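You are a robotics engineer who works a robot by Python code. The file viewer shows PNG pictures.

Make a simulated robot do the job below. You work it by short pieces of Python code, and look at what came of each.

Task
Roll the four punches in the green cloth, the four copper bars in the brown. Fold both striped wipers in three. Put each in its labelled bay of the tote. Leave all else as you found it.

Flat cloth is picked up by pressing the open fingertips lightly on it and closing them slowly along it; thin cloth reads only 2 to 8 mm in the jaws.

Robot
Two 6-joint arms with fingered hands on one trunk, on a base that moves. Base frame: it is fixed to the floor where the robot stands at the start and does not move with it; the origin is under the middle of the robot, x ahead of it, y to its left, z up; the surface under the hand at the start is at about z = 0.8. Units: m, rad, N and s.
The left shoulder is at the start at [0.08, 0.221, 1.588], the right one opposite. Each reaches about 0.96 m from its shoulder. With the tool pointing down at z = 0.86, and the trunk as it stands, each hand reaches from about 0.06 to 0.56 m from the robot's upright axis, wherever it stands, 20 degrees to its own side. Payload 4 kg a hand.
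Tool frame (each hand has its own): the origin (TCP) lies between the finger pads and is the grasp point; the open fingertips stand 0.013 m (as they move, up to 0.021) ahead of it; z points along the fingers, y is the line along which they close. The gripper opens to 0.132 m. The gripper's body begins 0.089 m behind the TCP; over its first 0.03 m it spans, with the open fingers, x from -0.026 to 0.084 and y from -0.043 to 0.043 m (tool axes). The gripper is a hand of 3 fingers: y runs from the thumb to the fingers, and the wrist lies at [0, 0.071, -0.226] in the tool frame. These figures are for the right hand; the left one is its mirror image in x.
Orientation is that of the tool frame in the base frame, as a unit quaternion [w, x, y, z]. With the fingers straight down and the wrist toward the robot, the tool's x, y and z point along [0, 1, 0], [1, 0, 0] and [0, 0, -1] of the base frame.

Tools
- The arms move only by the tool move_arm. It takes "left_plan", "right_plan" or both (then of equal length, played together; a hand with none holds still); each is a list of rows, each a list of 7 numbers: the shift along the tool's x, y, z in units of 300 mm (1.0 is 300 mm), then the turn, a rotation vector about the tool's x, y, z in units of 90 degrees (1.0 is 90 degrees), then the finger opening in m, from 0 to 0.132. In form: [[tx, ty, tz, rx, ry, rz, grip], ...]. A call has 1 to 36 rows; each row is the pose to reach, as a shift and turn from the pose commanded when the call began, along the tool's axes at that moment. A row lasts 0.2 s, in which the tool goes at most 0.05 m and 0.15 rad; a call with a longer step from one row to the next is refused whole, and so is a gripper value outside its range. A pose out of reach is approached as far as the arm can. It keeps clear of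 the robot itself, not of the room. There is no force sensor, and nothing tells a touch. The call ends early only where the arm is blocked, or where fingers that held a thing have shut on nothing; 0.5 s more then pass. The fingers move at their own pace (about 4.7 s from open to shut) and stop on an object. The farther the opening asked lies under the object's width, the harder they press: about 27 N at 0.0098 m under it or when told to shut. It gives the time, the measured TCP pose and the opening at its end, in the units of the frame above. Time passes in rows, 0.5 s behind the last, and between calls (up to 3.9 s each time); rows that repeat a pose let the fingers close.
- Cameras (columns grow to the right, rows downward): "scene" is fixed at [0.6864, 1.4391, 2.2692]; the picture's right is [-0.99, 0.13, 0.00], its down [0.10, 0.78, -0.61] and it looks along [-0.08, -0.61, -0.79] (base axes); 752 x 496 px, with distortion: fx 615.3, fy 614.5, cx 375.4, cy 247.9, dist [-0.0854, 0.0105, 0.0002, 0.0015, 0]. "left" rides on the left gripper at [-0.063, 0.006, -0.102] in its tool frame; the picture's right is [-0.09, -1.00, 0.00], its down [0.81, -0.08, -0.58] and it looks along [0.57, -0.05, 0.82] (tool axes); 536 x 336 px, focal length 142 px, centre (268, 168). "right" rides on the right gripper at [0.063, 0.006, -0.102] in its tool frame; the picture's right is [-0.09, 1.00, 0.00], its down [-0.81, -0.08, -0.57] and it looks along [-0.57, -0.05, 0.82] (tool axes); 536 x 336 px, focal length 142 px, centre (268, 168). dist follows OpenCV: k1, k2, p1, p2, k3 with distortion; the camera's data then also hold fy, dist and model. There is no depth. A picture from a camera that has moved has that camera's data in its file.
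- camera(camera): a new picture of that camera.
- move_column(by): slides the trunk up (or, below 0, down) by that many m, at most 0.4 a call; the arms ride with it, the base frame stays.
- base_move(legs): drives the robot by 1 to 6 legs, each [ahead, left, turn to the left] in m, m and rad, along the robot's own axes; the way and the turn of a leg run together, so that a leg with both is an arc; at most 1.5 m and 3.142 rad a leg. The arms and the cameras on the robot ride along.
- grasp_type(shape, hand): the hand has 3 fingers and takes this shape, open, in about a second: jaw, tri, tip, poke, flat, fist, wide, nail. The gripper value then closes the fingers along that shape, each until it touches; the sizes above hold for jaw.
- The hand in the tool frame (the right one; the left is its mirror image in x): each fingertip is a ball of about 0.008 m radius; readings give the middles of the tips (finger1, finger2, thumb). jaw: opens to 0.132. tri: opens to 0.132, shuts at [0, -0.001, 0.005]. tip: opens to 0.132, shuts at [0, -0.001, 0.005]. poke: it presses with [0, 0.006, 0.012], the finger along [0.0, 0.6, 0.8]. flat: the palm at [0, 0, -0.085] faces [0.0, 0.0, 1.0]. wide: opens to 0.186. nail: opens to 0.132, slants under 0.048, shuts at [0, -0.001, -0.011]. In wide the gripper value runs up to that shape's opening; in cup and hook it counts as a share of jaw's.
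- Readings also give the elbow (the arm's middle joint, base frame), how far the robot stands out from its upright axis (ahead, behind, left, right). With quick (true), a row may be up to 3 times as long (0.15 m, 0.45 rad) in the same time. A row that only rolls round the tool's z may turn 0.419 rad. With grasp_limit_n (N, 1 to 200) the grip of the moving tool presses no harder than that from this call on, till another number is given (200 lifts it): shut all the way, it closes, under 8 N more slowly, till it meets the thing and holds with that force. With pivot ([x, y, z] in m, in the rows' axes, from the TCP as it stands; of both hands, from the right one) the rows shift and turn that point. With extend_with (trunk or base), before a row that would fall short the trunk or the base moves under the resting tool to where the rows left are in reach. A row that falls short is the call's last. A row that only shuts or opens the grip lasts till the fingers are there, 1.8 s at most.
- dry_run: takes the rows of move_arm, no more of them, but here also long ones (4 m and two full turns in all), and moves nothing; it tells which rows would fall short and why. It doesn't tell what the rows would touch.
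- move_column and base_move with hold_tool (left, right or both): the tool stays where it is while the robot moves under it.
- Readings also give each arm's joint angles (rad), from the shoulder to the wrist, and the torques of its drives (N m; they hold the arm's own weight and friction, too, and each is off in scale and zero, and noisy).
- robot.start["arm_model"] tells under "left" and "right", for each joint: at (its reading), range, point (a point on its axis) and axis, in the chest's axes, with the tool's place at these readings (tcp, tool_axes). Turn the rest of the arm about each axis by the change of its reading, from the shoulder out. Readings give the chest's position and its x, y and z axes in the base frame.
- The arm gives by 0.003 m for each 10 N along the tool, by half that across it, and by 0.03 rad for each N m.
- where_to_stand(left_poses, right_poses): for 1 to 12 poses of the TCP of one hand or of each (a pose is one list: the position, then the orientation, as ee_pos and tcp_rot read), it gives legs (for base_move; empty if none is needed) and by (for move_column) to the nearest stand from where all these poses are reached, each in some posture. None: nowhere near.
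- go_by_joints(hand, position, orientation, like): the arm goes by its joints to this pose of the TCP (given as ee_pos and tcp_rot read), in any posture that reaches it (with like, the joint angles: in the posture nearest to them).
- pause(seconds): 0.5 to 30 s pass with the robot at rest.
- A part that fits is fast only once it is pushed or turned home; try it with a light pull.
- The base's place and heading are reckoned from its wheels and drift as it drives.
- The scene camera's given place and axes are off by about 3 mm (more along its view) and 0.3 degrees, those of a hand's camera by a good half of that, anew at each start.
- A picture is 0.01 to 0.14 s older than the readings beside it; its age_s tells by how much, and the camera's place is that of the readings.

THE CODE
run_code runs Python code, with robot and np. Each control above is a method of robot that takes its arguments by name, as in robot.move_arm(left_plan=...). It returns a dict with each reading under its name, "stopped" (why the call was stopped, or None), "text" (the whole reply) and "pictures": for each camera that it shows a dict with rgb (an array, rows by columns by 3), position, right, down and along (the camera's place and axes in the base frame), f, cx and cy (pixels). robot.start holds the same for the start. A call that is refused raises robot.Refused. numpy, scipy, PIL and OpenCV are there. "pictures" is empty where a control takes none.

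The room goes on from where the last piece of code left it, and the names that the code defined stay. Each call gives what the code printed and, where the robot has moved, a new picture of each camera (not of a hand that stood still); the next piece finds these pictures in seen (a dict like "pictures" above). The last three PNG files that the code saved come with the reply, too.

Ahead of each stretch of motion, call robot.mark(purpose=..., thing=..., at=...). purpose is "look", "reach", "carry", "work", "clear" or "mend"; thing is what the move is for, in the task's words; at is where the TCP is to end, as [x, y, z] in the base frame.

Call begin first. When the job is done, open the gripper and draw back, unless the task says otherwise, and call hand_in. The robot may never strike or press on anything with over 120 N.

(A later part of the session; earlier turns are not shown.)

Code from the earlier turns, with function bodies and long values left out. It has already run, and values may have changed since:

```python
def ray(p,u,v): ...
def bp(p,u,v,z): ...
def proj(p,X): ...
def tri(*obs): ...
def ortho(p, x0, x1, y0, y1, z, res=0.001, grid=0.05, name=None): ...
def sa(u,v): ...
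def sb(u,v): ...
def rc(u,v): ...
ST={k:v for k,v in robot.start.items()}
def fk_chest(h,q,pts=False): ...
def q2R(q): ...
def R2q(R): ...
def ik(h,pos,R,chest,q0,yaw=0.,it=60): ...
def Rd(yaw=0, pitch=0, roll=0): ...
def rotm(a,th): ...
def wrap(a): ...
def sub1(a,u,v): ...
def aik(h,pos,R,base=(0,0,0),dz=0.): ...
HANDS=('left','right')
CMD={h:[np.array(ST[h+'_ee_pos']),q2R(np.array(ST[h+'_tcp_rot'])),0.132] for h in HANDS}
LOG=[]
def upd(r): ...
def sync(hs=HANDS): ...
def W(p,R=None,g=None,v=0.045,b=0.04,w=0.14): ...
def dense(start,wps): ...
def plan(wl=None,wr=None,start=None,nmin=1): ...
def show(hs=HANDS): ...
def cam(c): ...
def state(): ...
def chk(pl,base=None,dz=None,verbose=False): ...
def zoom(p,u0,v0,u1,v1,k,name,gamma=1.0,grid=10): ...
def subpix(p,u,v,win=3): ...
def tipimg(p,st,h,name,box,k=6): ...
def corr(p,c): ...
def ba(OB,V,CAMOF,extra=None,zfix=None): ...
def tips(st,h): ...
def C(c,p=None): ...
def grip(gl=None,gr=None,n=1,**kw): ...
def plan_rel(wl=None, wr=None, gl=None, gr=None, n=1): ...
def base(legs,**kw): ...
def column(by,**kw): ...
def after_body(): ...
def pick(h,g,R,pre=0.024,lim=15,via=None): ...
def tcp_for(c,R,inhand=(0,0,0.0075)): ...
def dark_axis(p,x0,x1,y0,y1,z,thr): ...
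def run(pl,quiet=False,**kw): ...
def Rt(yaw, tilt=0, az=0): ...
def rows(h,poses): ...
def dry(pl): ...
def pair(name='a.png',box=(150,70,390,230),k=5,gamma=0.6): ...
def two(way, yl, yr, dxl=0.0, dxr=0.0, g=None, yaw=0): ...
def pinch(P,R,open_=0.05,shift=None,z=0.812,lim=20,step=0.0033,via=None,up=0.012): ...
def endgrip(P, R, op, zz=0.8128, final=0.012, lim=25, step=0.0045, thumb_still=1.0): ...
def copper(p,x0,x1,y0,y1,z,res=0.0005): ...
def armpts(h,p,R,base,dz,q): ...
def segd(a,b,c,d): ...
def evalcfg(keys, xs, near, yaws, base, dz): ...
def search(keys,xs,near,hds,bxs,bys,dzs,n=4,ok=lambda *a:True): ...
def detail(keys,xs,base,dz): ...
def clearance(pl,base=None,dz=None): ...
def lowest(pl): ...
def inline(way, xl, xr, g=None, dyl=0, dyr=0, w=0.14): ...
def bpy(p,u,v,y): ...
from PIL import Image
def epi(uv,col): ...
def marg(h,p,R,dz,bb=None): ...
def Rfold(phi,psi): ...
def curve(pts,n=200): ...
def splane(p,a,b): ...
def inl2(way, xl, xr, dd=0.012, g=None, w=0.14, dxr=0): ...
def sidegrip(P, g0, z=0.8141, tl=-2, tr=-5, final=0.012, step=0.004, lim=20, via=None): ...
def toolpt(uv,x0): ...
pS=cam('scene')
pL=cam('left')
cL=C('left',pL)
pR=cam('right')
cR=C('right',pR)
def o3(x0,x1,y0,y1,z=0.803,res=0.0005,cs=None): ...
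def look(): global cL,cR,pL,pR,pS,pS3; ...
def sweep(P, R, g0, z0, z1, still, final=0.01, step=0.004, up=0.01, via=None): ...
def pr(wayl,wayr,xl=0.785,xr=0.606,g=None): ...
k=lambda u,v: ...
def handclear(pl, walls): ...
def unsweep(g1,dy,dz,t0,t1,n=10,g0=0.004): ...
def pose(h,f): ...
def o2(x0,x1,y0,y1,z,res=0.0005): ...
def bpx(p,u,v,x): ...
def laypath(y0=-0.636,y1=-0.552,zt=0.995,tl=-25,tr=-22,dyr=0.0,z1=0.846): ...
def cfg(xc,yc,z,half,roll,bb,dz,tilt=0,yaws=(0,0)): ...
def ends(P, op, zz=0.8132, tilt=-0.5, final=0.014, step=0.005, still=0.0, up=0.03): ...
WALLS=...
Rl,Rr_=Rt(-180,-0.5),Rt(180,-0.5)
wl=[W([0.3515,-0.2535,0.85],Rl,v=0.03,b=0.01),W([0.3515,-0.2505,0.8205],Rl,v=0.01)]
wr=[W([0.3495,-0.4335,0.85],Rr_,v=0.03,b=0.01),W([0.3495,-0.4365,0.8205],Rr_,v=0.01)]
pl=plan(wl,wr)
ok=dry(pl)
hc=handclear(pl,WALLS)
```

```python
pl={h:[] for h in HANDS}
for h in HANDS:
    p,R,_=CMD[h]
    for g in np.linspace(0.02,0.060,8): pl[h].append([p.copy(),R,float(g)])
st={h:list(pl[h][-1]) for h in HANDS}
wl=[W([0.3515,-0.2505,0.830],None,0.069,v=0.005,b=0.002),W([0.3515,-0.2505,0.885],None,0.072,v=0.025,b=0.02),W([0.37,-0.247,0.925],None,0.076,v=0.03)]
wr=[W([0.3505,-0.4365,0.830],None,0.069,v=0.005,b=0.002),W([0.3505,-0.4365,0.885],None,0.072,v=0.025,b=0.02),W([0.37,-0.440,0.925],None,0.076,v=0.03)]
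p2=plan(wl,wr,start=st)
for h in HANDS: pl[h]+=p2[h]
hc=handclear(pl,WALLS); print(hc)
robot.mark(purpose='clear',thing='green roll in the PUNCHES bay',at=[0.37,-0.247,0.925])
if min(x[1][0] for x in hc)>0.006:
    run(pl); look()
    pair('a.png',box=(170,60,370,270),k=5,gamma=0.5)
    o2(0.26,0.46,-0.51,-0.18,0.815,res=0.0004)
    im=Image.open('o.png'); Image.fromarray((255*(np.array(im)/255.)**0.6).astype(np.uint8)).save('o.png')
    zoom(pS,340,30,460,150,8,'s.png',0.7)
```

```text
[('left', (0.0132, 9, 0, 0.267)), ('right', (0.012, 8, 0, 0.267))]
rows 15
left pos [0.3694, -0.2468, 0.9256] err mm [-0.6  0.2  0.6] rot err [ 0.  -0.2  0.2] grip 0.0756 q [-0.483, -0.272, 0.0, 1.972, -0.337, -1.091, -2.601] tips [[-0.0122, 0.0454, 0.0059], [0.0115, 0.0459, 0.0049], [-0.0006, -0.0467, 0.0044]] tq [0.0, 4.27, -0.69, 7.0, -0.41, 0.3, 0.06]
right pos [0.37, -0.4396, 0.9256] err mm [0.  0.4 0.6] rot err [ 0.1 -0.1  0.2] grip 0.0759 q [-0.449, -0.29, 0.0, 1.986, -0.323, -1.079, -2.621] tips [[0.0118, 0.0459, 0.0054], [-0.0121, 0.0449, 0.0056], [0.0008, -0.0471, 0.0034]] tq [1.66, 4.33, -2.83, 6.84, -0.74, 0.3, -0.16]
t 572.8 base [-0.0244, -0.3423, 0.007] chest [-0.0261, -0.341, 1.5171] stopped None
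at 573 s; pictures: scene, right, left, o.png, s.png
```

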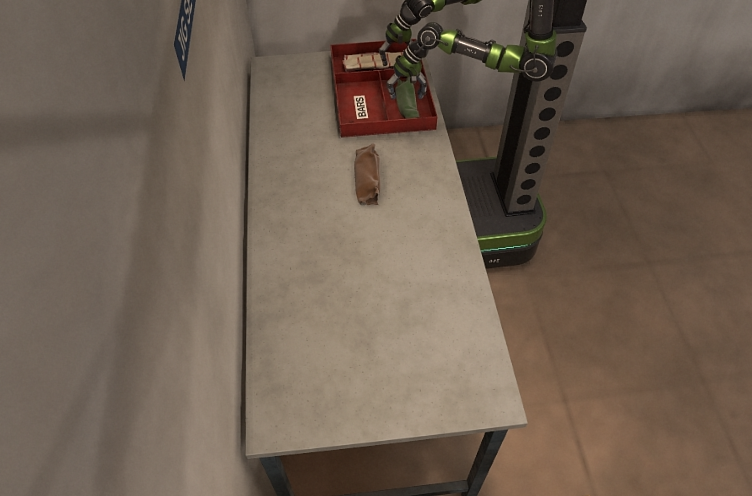

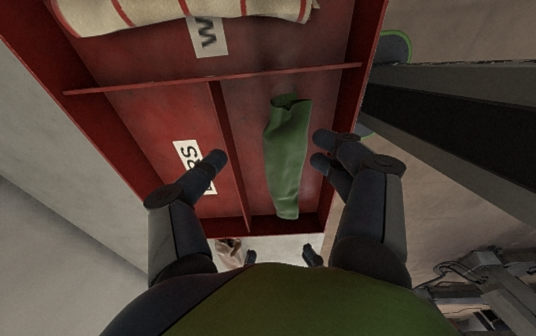

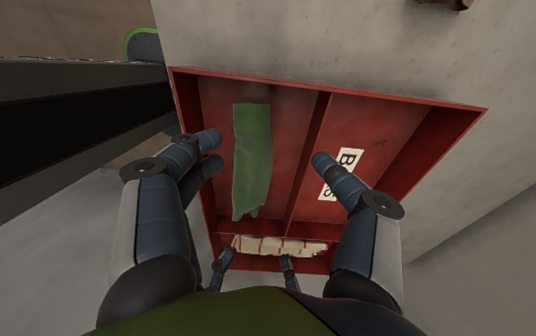

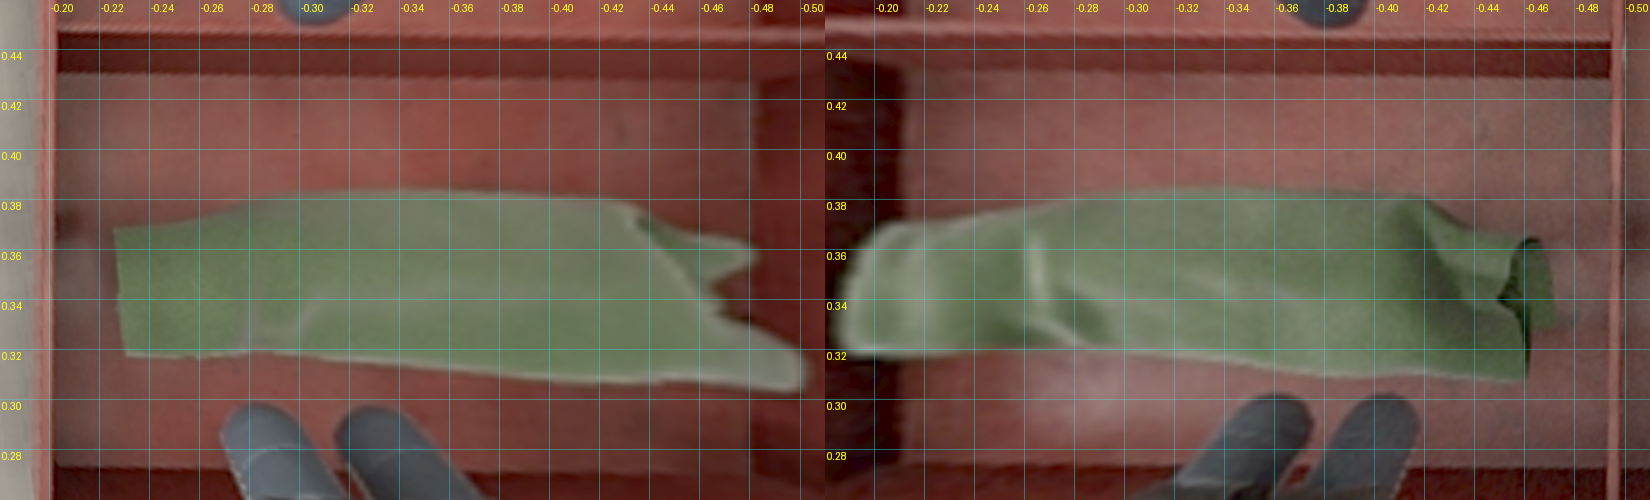

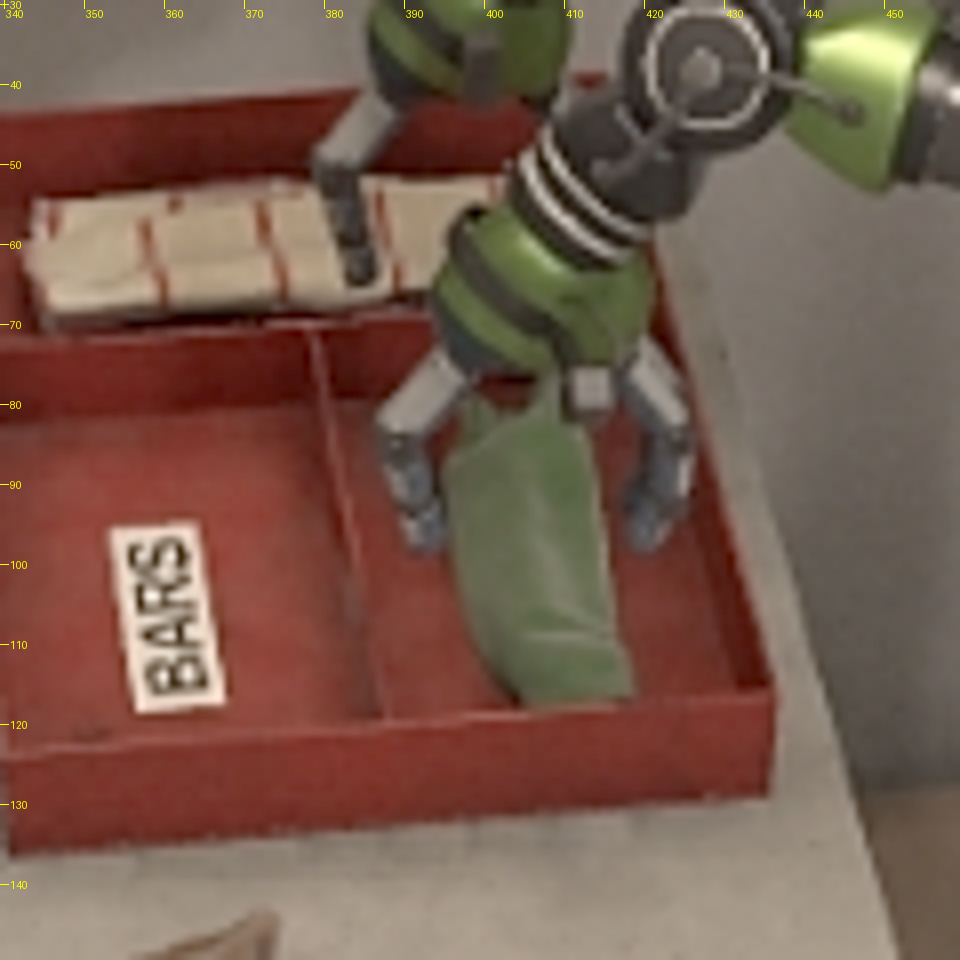

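```python
robot.mark(purpose='reach',thing='brown roll with the copper bars',at=[0.54,0.11,0.895])
base([[0.005,0.35,0]])
look()
o3(0.46,0.64,-0.16,0.18,0.815,res=0.0005)
def stack(k=1.5,gam=0.65):
    im=Image.open('o.png'); w_=im.width//3
    M=Image.new('RGB',(w_,im.height*3))
    for i in range(3): M.paste(im.crop((i*w_,0,(i+1)*w_,im.height)),(0,i*im.height))
    M=Image.fromarray((255*(np.array(M)/255.)**gam).astype(np.uint8)); M=M.resize((int(M.width*k),int(M.height*k)),Image.LANCZOS); M.save('o.png')
stack()
pair('a.png',box=(150,60,390,260),k=5)
```

```text
stopped None
left pos [0.3742, 0.1024, 0.9258] err mm [0. 0. 0.] rot err [0. 0. 0.] grip 0.0756 q [-0.483, -0.272, 0.0, 1.972, -0.337, -1.091, -2.601] tips [[-0.0122, 0.0454, 0.0059], [0.0115, 0.0459, 0.0049], [-0.0006, -0.0467, 0.0044]] tq [0.28, 3.11, -0.26, 6.87, -0.43, 0.36, 0.12]
right pos [0.3745, -0.09, 0.925] err mm [0. 0. 0.] rot err [0. 0. 0.] grip 0.0762 q [-0.45, -0.288, 0.0, 1.983, -0.326, -1.082, -2.62] tips [[0.0118, 0.0459, 0.0054], [-0.0121, 0.0449, 0.0056], [0.0008, -0.0471, 0.0034]] tq [1.17, 4.73, -3.25, 6.84, -0.69, 0.32, -0.15]
t 575.4 base [-0.0253, 0.0074, 0.008] chest [-0.0216, 0.0075, 1.5171] stopped None
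at 575 s; pictures: scene, right, left, o.png, a.png
```

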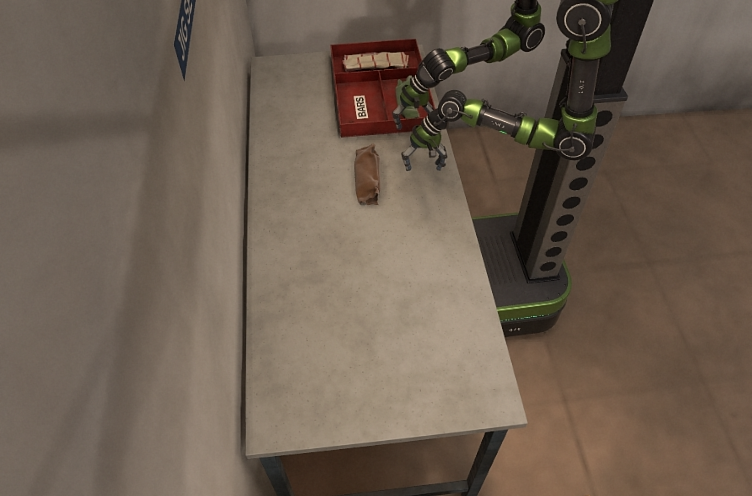

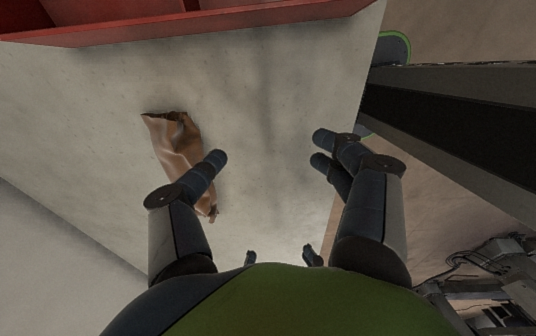

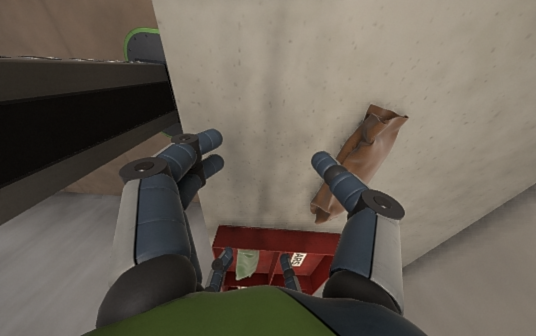

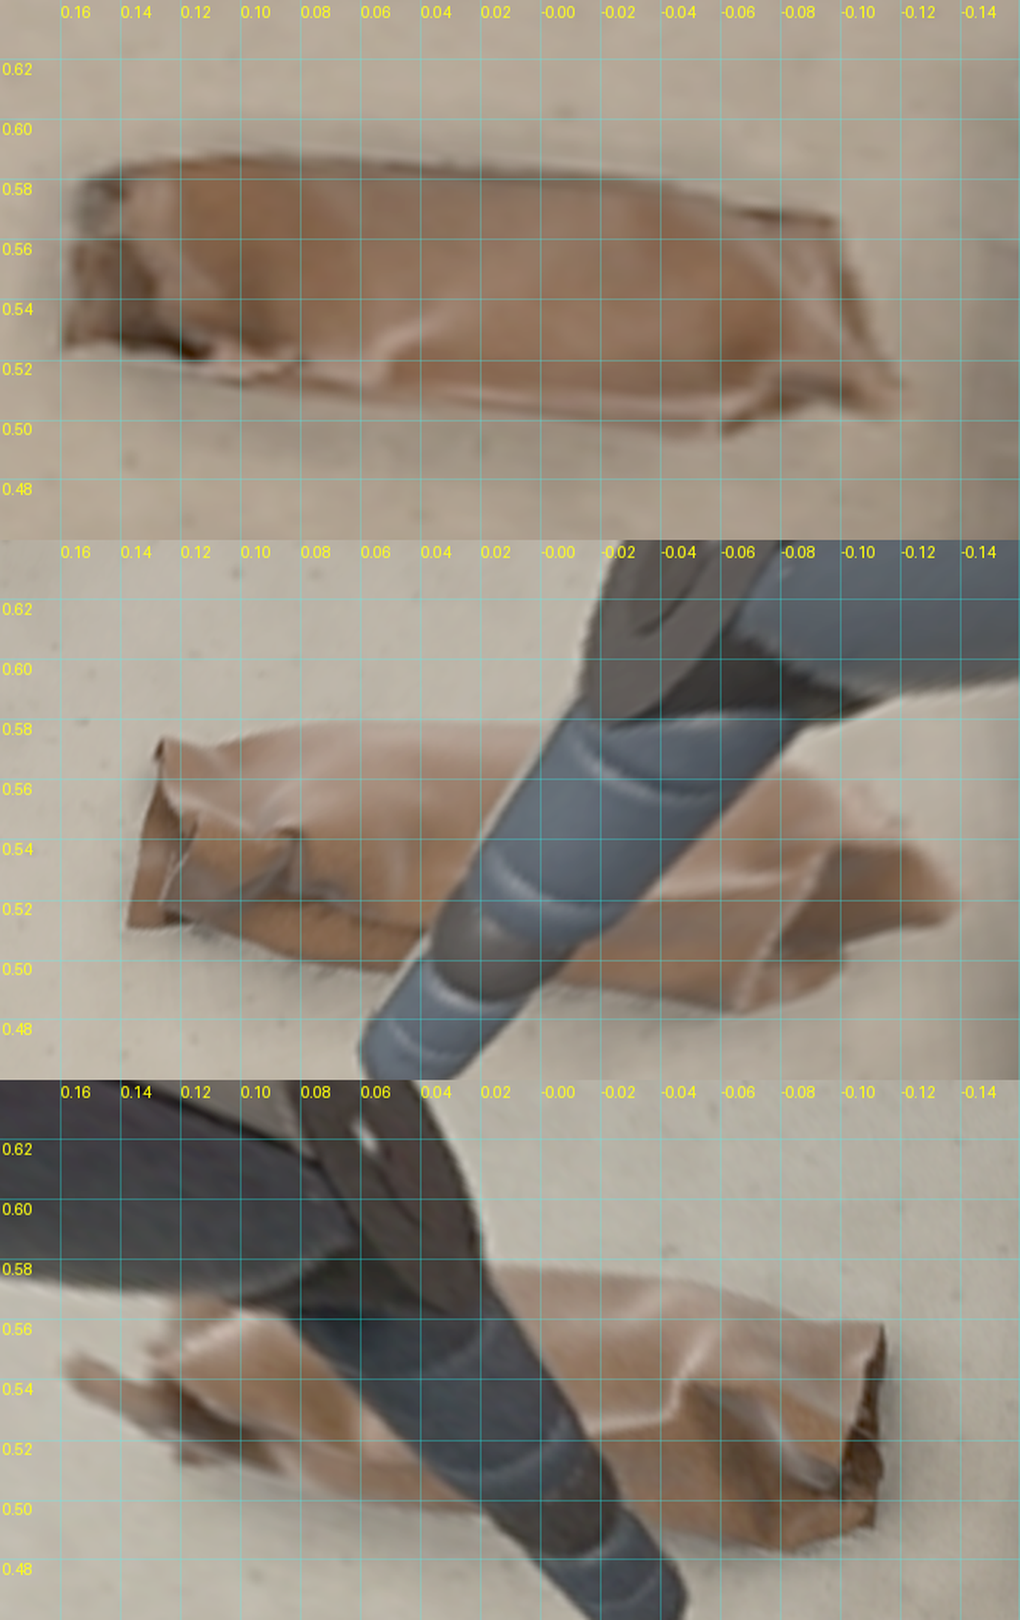

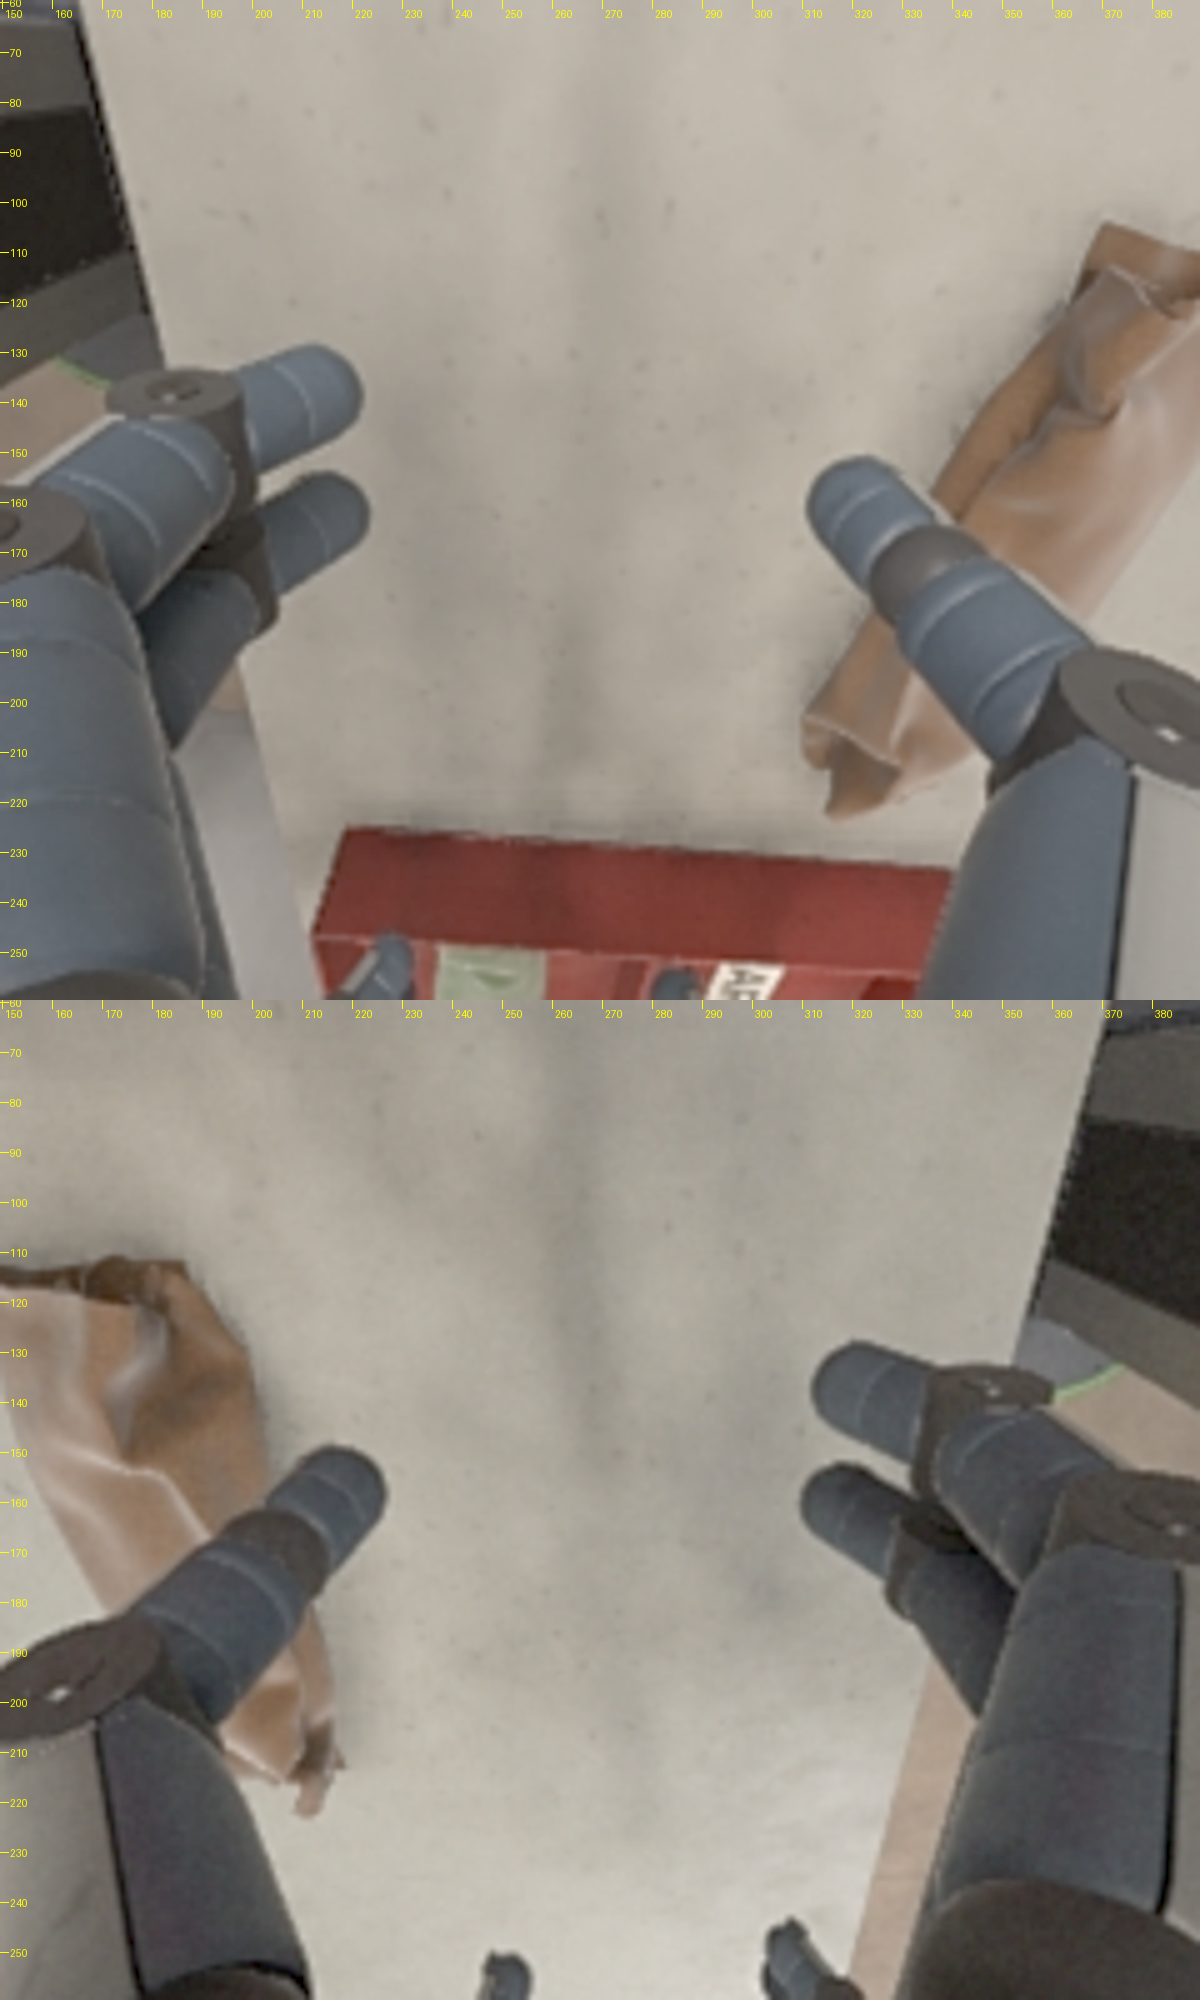

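```python
pSide=(cL,cR)
wl=[W([0.548,0.107,0.89],Rt(-180,-0.5),0.076,v=0.04)]
wr=[W([0.531,-0.090,0.89],Rt(180,-0.5),0.078,v=0.04)]
pl=plan(wl,wr); chk(pl); ok=dry(pl); print(handclear(pl,WALLS))
if ok:
    run(pl); look()
    o3(0.46,0.64,-0.16,0.18,0.815,res=0.0005); stack()
    pair('a.png',box=(190,70,350,250),k=6,gamma=0.55)
```

```text
left N 7 min margin 0.22 at 6 max joint step 0.12 end q [-0.29  0.17  0.    1.4  -0.23 -0.91 -2.78]
right N 7 min margin 0.23 at 6 max joint step 0.10 end q [-0.28  0.11  0.    1.48 -0.23 -0.93 -2.77]
dry 7 ['every row is in reach']
[('left', (0.2814, 3, 1, -0.197)), ('right', (0.0871, 6, 1, -0.197))]
rows 7
left pos [0.548, 0.109, 0.8899] err mm [ 0.   2.  -0.1] rot err [ 0.  -0.   0.2] grip 0.0759 q [-0.293, 0.159, 0.0, 1.417, -0.23, -0.92, -2.775] tips [[-0.0122, 0.0454, 0.0059], [0.0115, 0.0459, 0.0049], [-0.0006, -0.0467, 0.0044]] tq [0.24, 11.27, -0.87, 6.6, -0.35, 0.5, 0.14]
right pos [0.5309, -0.088, 0.8903] err mm [-0.1  2.   0.3] rot err [ 0. -0.  0.] grip 0.0774 q [-0.286, 0.103, 0.0, 1.491, -0.232, -0.935, -2.775] tips [[0.0118, 0.0459, 0.0054], [-0.0123, 0.0457, 0.0059], [0.0008, -0.0471, 0.0034]] tq [1.17, 11.01, -2.88, 7.06, -0.72, 0.45, -0.12]
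t 577.3 base [-0.0252, 0.0077, 0.008] chest [-0.0196, 0.0112, 1.5171] stopped None
at 577 s; pictures: scene, right, left, o.png
```

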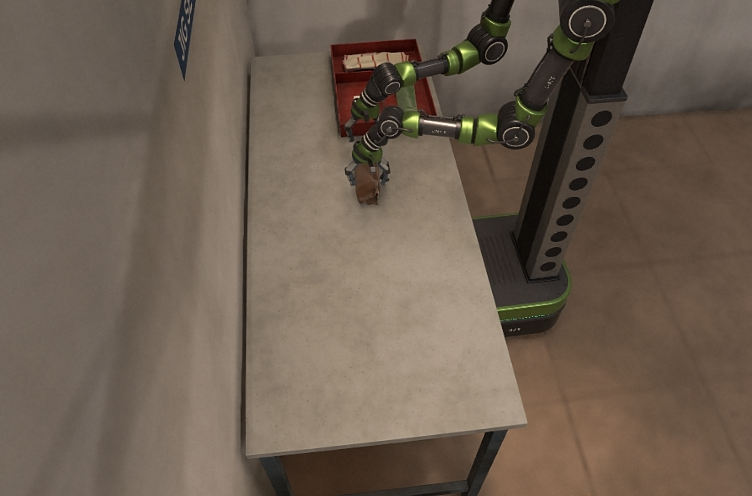

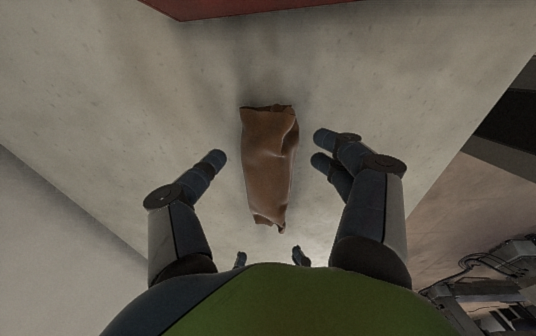

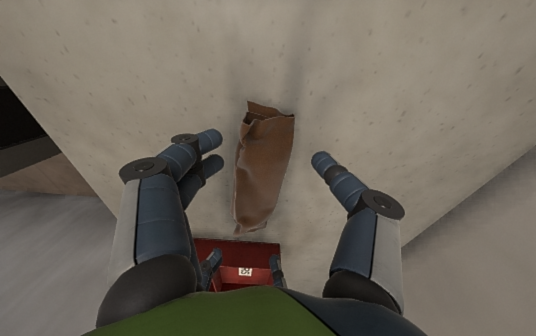

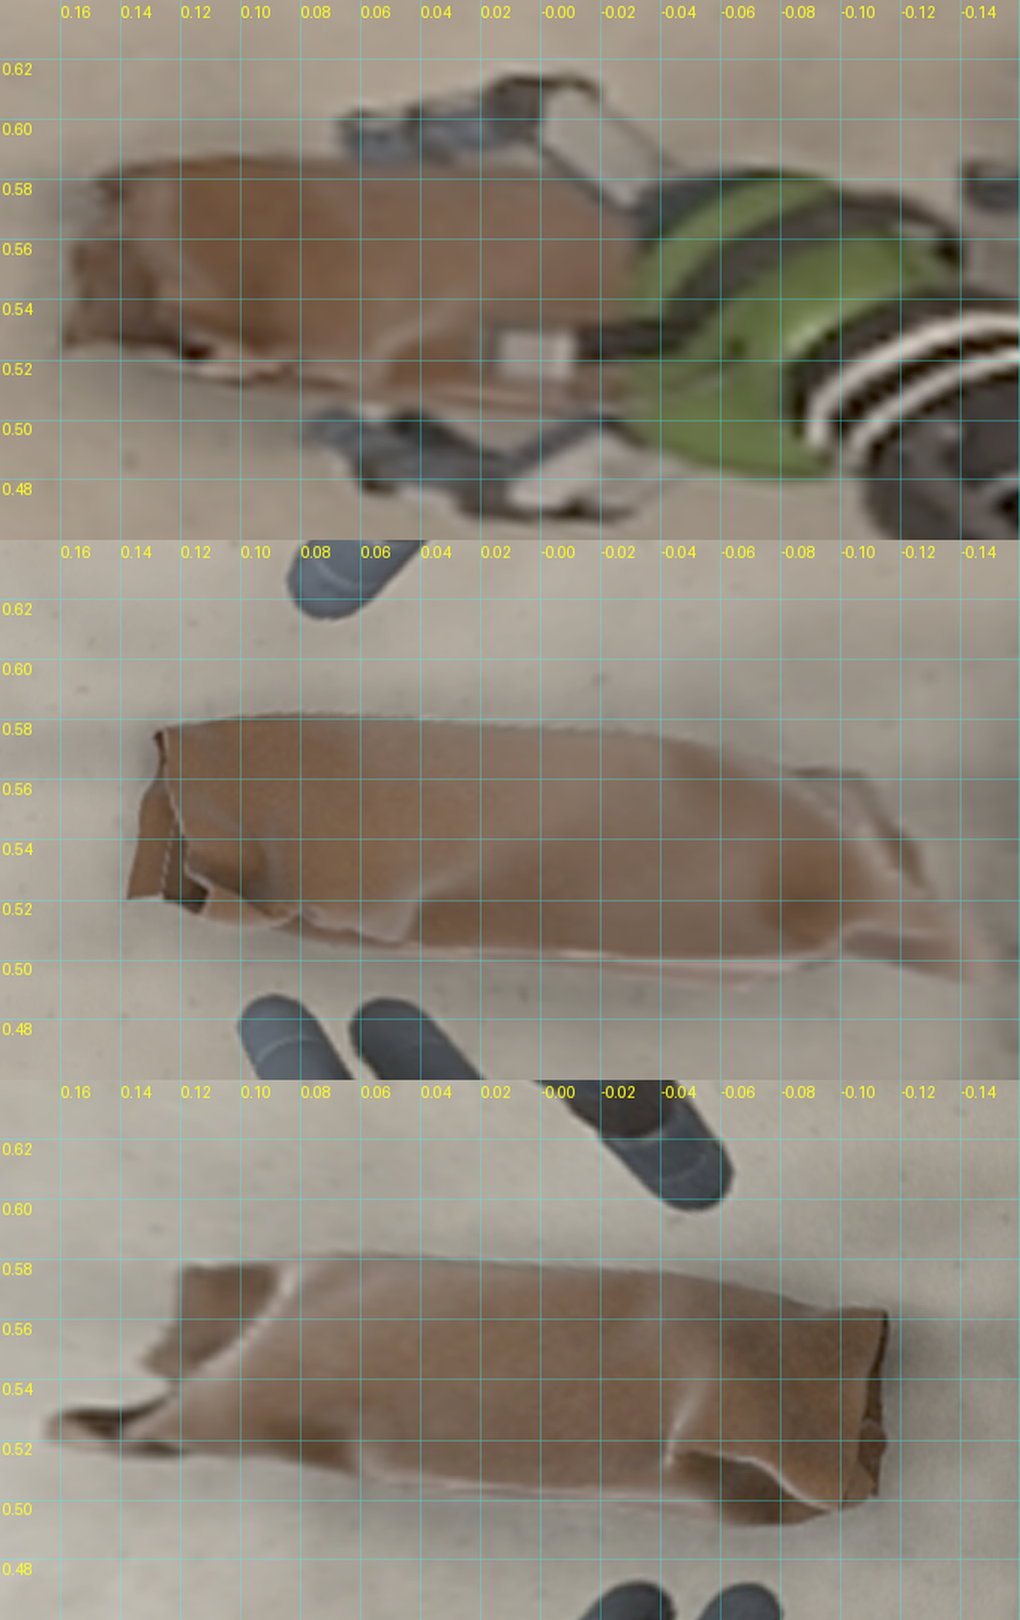

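```python
a=zoom(pL,215,90,315,200,8,None,0.5); b_=zoom(pR,220,90,320,200,8,None,0.5)
M=Image.new('RGB',(a.width+b_.width,a.height)); M.paste(a,(0,0)); M.paste(b_,(a.width,0)); M.save('a.png')
a=zoom(pSide[0],300,90,420,230,7,None,0.5); b_=zoom(pSide[1],125,100,245,240,7,None,0.5)
M=Image.new('RGB',(a.width+b_.width,a.height)); M.paste(a,(0,0)); M.paste(b_,(a.width,0)); M.save('b.png')
print(type(LOG),len(LOG), list(LOG[-1].keys()) if isinstance(LOG[-1],dict) else LOG[-1])
for r in LOG:
    try:
        l,rr=r['left_ee_pos'],r['right_ee_pos']
        if abs(l[1]-0.11)<0.03 and abs(rr[1]+0.085)<0.03 and r['left_grip_width']<0.03: print(r['time_s'],np.round(l,3),np.round(rr,3),r['left_grip_width'],r['right_grip_width'])
    except Exception as e: pass
```

```text
<class 'list'> 166 ['stopped', 'text', 'time_s', 'left_ee_pos', 'left_tcp_rot', 'left_grip_width', 'left_shape', 'left_fingertips', 'left_joint angles', 'left_joint torques', 'left_elbow', 'right_ee_pos', 'right_tcp_rot', 'right_grip_width', 'right_shape', 'right_fingertips', 'right_joint angles', 'right_joint torques', 'right_elbow', "left joints allow a turn about the tool's z of", "right joints allow a turn about the tool's z of", 'trunk travel left (down, up)', 'robot x, y, heading', 'stands out', 'chest position', 'chest axes']
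203.8 [0.537 0.109 0.816] [ 0.533 -0.084  0.815] 0.0 0.0
208.4 [0.537 0.109 0.813] [ 0.53  -0.084  0.816] 0.0036 0.0
214.6 [0.537 0.109 0.813] [ 0.525 -0.083  0.812] 0.0036 0.0063
216.5 [0.488 0.106 0.855] [ 0.486 -0.081  0.849] 0.0 0.0063
222.2 [0.495 0.112 0.815] [ 0.486 -0.081  0.849] 0.0048 0.0063
224.2 [0.472 0.108 0.847] [ 0.472 -0.08   0.848] 0.0039 0.0063
226.0 [0.433 0.109 0.829] [ 0.438 -0.083  0.828] 0.0033 0.0063
227.3 [0.426 0.11  0.828] [ 0.43  -0.084  0.827] 0.003 0.0063
239.6 [0.343 0.117 0.813] [ 0.334 -0.066  0.812] 0.006 0.0075
243.1 [0.5   0.106 0.872] [ 0.49  -0.078  0.872] 0.0009 0.0075
250.5 [0.426 0.088 0.862] [ 0.491 -0.078  0.872] 0.0066 0.0075
253.2 [0.51  0.105 0.858] [ 0.506 -0.078  0.858] 0.0066 0.0075
254.6 [0.532 0.118 0.823] [ 0.528 -0.082  0.823] 0.0063 0.0075
255.5 [0.532 0.118 0.821] [ 0.543 -0.083  0.821] 0.0063 0.0075
263.3 [0.478 0.112 0.814] [ 0.479 -0.089  0.814] 0.0081 0.0111
264.9 [0.481 0.106 0.849] [ 0.481 -0.083  0.849] 0.0078 0.0084
266.7 [0.49  0.105 0.899] [ 0.49  -0.083  0.9  ] 0.0075 0.0078
269.0 [0.455 0.105 0.924] [ 0.455 -0.083  0.925] 0.0072 0.0072
272.3 [0.443 0.11  0.822] [ 0.444 -0.087  0.822] 0.0072 0.0066
278.0 [0.452 0.111 0.813] [ 0.443 -0.087  0.822] 0.009 0.0066
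279.7 [0.455 0.105 0.863] [ 0.455 -0.083  0.865] 0.0087 0.0063
282.6 [0.461 0.105 0.934] [ 0.46  -0.082  0.935] 0.0066 0.0057
286.1 [0.546 0.106 0.833] [ 0.546 -0.083  0.835] 0.0066 0.0057
287.7 [0.515 0.108 0.828] [ 0.515 -0.086  0.829] 0.0066 0.0057
at 577 s; pictures: a.png, b.png
```

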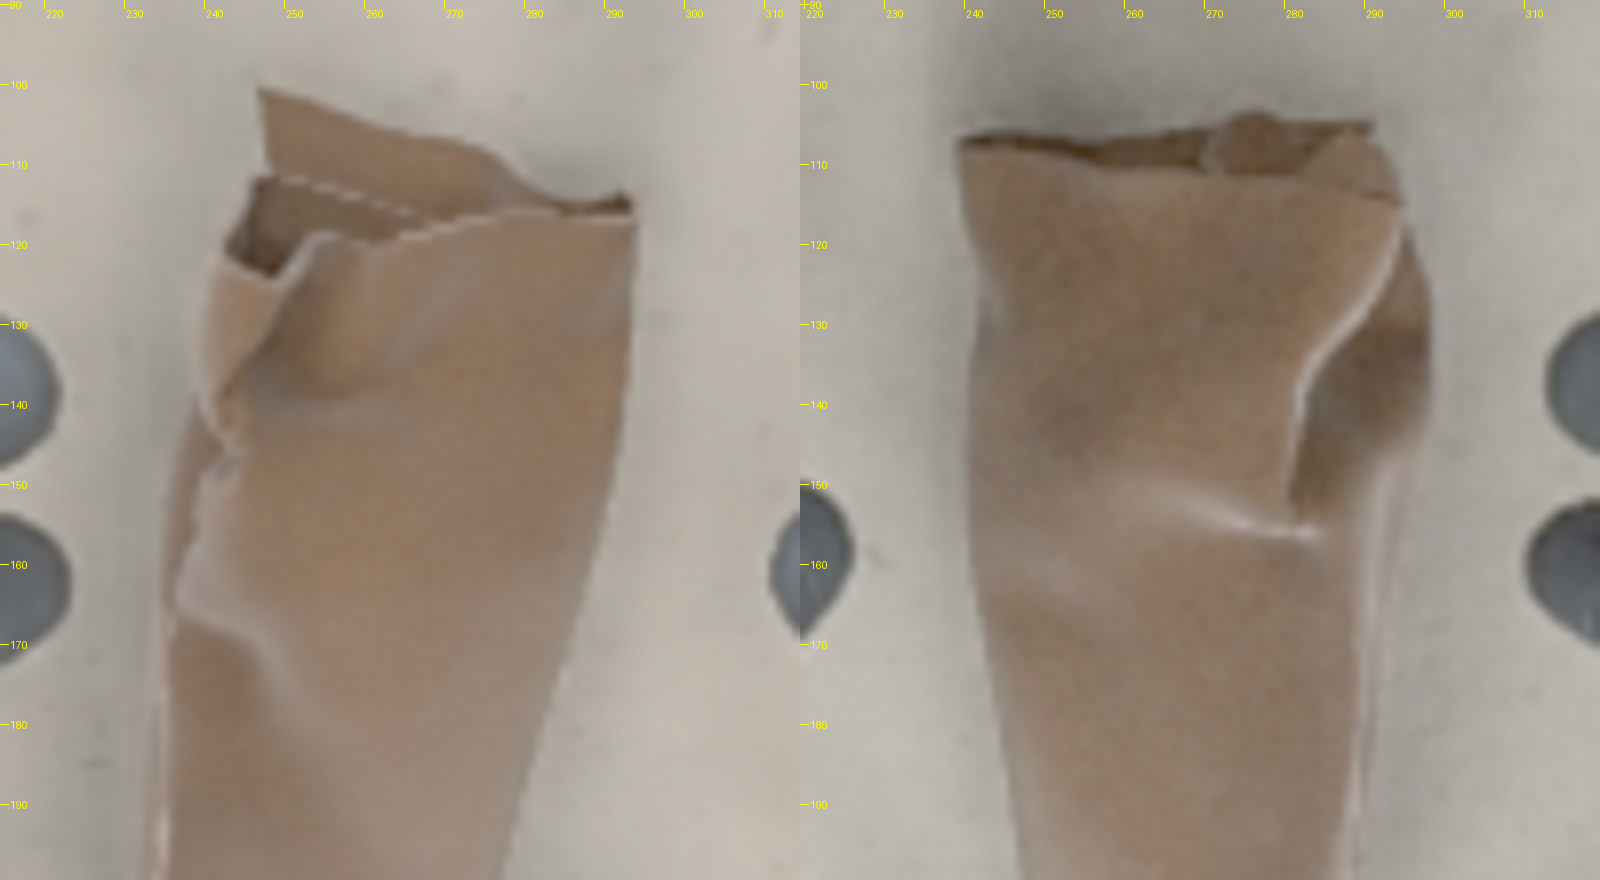

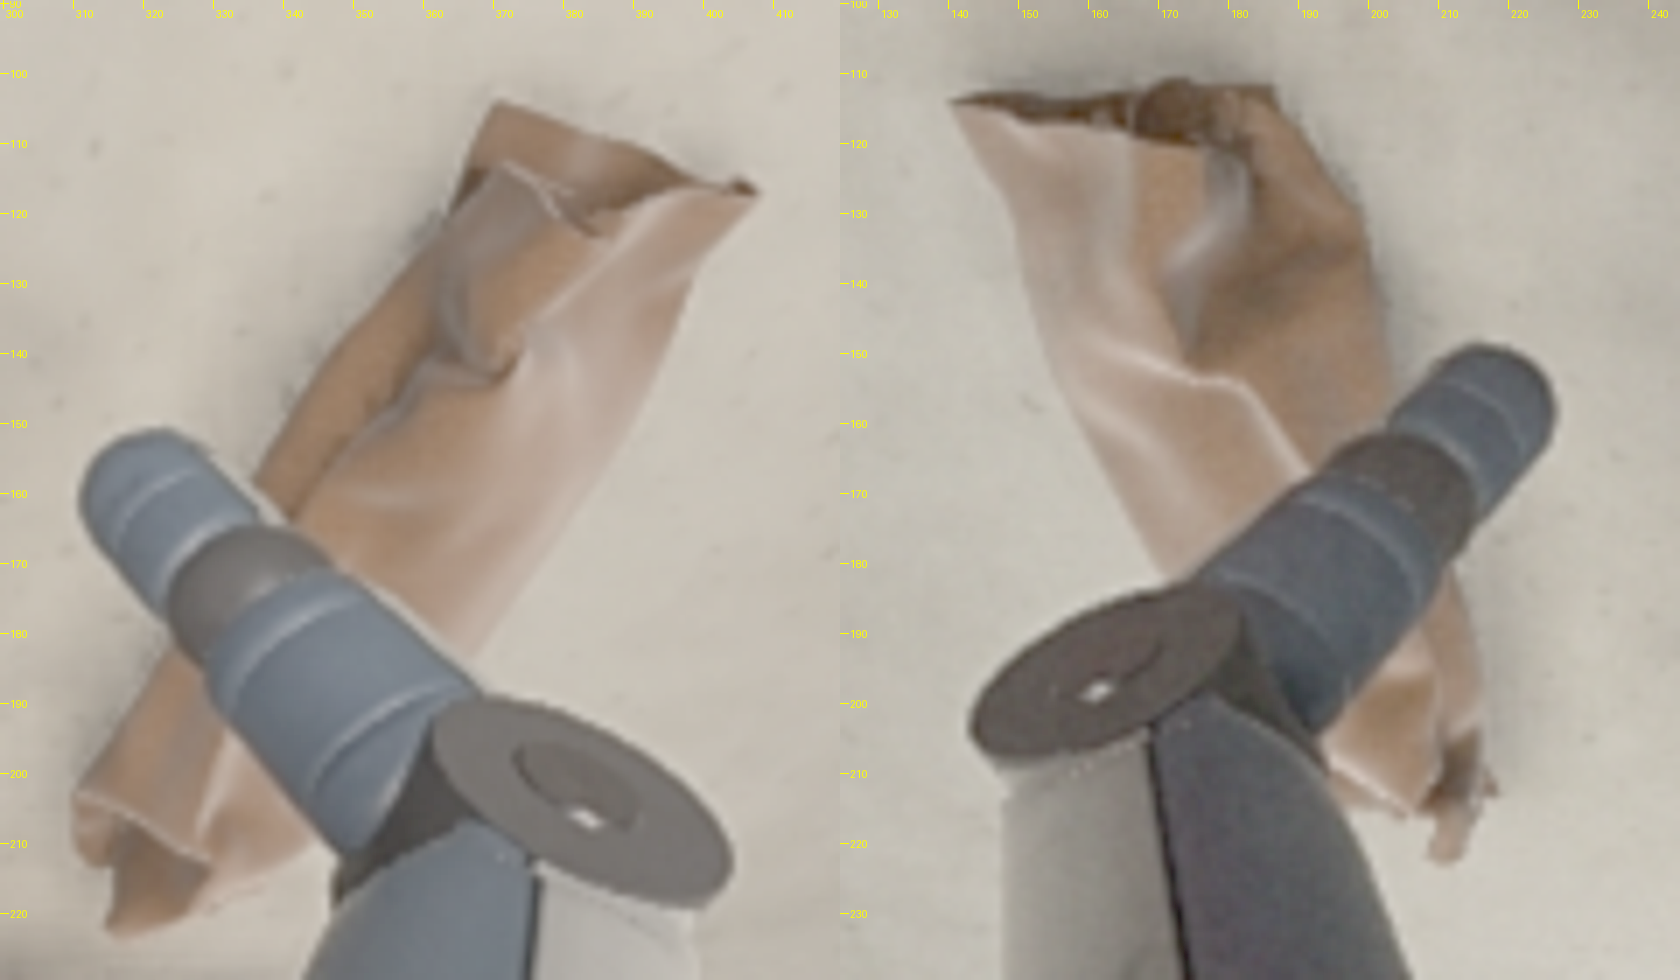

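```python
pl,cl=ends({'left':(0.547,0.107),'right':(0.530,-0.092)},{'left':0.076,'right':0.078},up=0.035)
for h,s in (('left',-1),('right',1)):
    n=len(cl[h])
    for k,q in enumerate(cl[h]): q[0]=q[0]+np.array([0.001 if h=='left' else 0.003,s*0.0015,0])*min(1,(k+1)/(n-1))
chk(pl); ok=dry(pl)
robot.mark(purpose='reach',thing='brown roll with the copper bars',at=[0.547,0.107,0.8132])
run(pl)
def duo(box=(190,90,350,270),k=5,gam=0.5,name='a.png'):
    ims=[zoom(cam(h),*box,k,None,gam) for h in HANDS]
    M=Image.new('RGB',(ims[0].width*2,ims[0].height)); M.paste(ims[0],(0,0)); M.paste(ims[1],(ims[0].width,0)); M.save(name)
duo()
```

```text
left N 7 min margin 0.23 at 0 max joint step 0.07 end q [-0.29  0.22  0.    1.1  -0.29 -0.68 -2.69]
right N 7 min margin 0.24 at 0 max joint step 0.07 end q [-0.28  0.15  0.    1.19 -0.28 -0.7  -2.7 ]
dry 7 ['every row is in reach']
rows 7
left pos [0.5472, 0.1097, 0.8142] err mm [0.2 2.7 1. ] rot err [ 0.  -0.   0.2] grip 0.0759 q [-0.293, 0.209, 0.0, 1.124, -0.291, -0.684, -2.69] tips [[-0.0119, 0.0459, 0.0049], [0.0115, 0.0459, 0.0049], [-0.0006, -0.0467, 0.0044]] tq [0.41, 11.47, -0.64, 5.02, -0.08, 0.27, 0.15]
right pos [0.5301, -0.0898, 0.8142] err mm [0.1 2.2 1. ] rot err [ 0.  -0.2  0. ] grip 0.0774 q [-0.281, 0.145, 0.0, 1.21, -0.286, -0.703, -2.695] tips [[0.0118, 0.0459, 0.0054], [-0.0123, 0.0457, 0.0059], [0.0002, -0.0476, 0.0037]] tq [1.42, 10.88, -2.84, 5.3, -0.39, 0.08, -0.17]
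t 579.3 base [-0.0252, 0.0078, 0.008] chest [-0.0201, 0.0113, 1.5172] stopped None
at 579 s; pictures: scene, right, left, a.png
```

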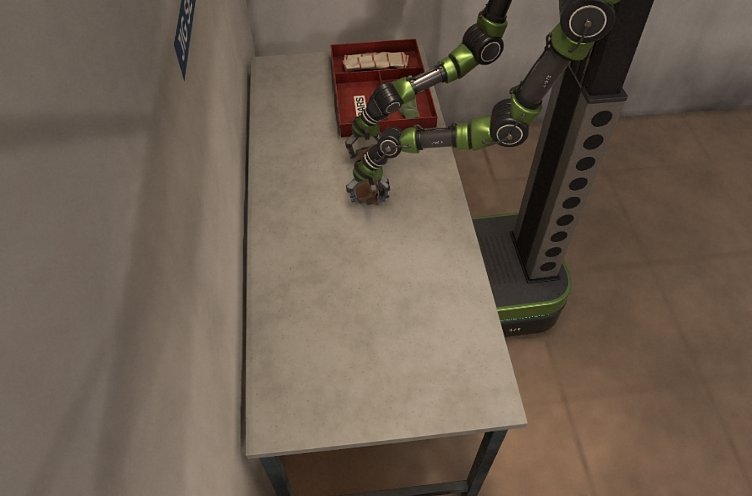

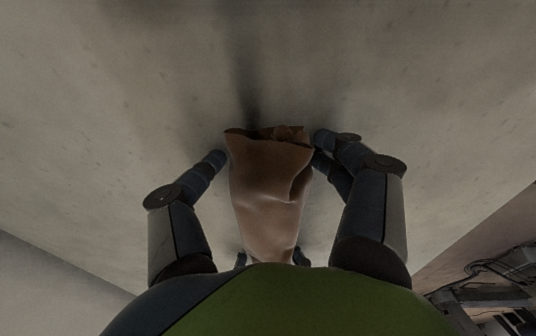

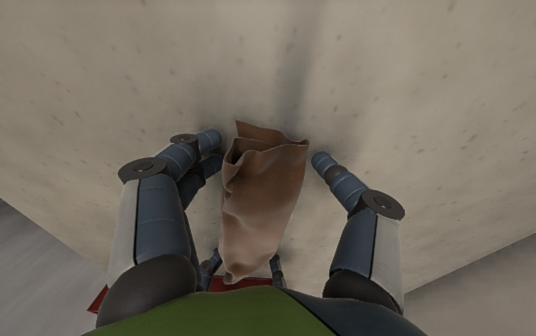

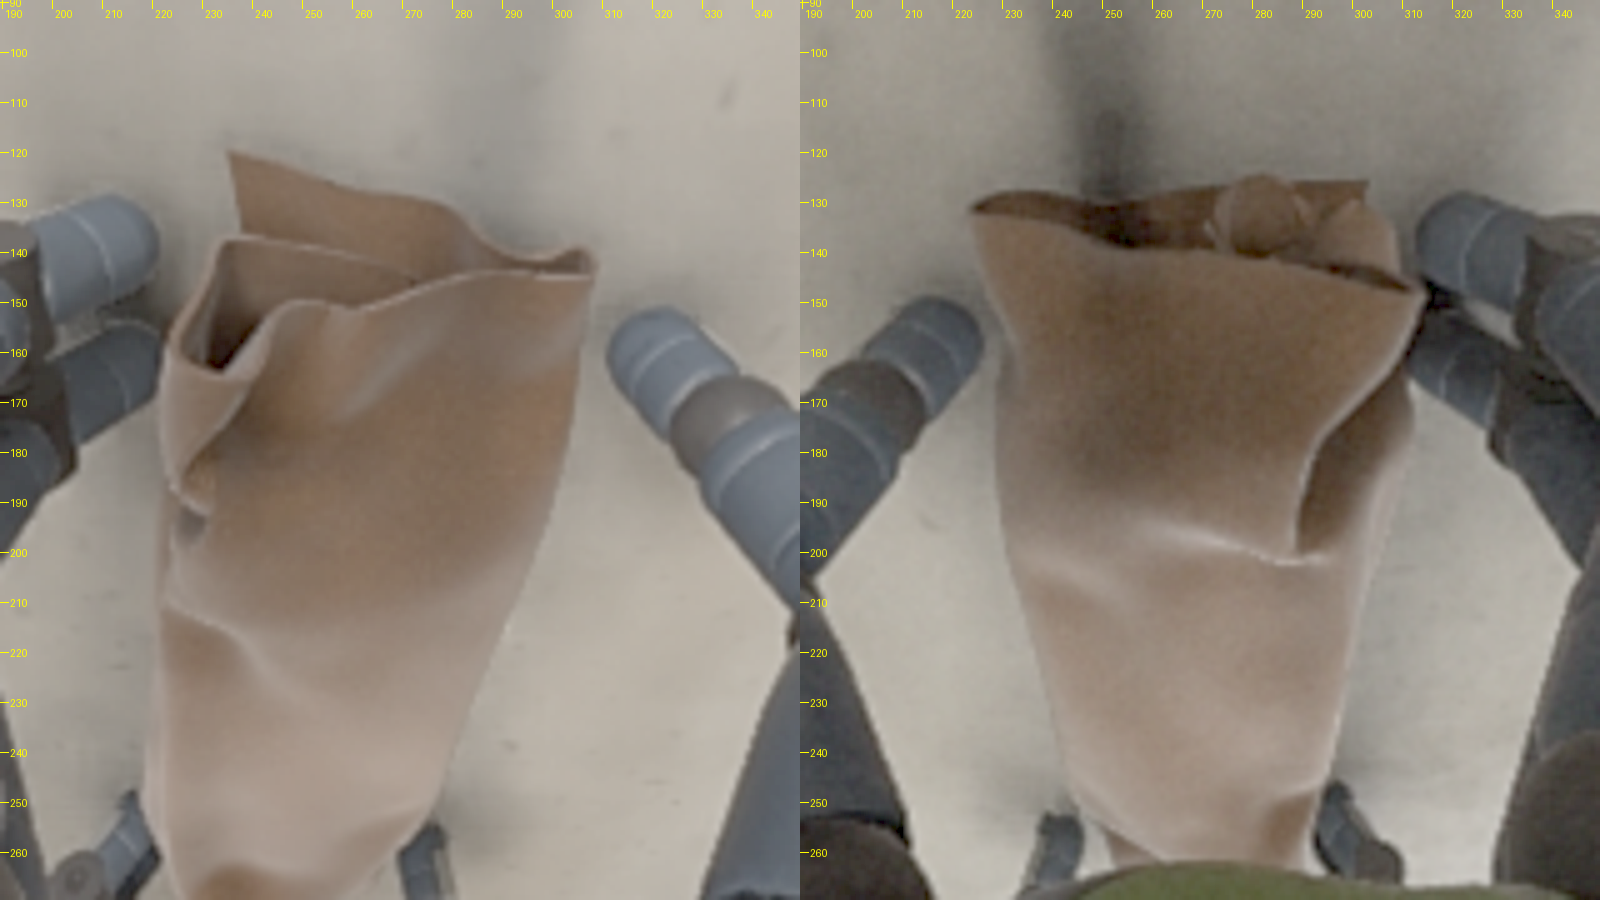

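```python
n=len(cl['left'])
for k,q in enumerate(cl['left']): q[0]=q[0]+np.array([0,-0.0035,0])*min(1,(k+1)/3)
run(cl,grasp_limit_n=30)
duo()
```

```text
left pos [0.5474, 0.1055, 0.8149] err mm [0. 0. 0.] rot err [0. 0. 0.] grip 0.0498 q [-0.302, 0.211, 0.0, 1.124, -0.3, -0.688, -2.676] tips [[-0.0112, 0.0324, 0.0044], [0.0122, 0.0329, 0.005], [-0.0005, -0.0348, 0.0032]] tq [-0.02, 11.61, -0.82, 6.13, -0.27, 0.32, 0.14]
right pos [0.5312, -0.0893, 0.8144] err mm [0. 0. 0.] rot err [0. 0. 0.] grip 0.027 q [-0.283, 0.148, 0.0, 1.206, -0.286, -0.703, -2.695] tips [[0.0115, 0.0181, 0.0042], [-0.0126, 0.0209, 0.0055], [0.001, -0.0211, 0.003]] tq [1.01, 10.51, -2.91, 6.05, -0.53, 0.38, -0.01]
t 582.4 base [-0.0252, 0.0077, 0.008] chest [-0.0199, 0.0113, 1.5171] stopped stopped in row 6 (left hand): the held thing left the tool; the commanded pose is now the measured one
Traceback (most recent call last):
  File "code226", line 3, in <module>
    run(cl,grasp_limit_n=30)
    ~~~^^^^^^^^^^^^^^^^^^^^^
  File "code25", line 8, in run
    sync(pl.keys()); show(pl.keys()); raise RuntimeError('stopped: '+r['stopped'])
                                      ^^^^^^^^^^^^^^^^^^^^^^^^^^^^^^^^^^^^^^^^^^^^
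RuntimeError: stopped: stopped in row 6 (left hand): the held thing left the tool; the commanded pose is now the measured one
at 582 s; pictures: scene, right, left
```

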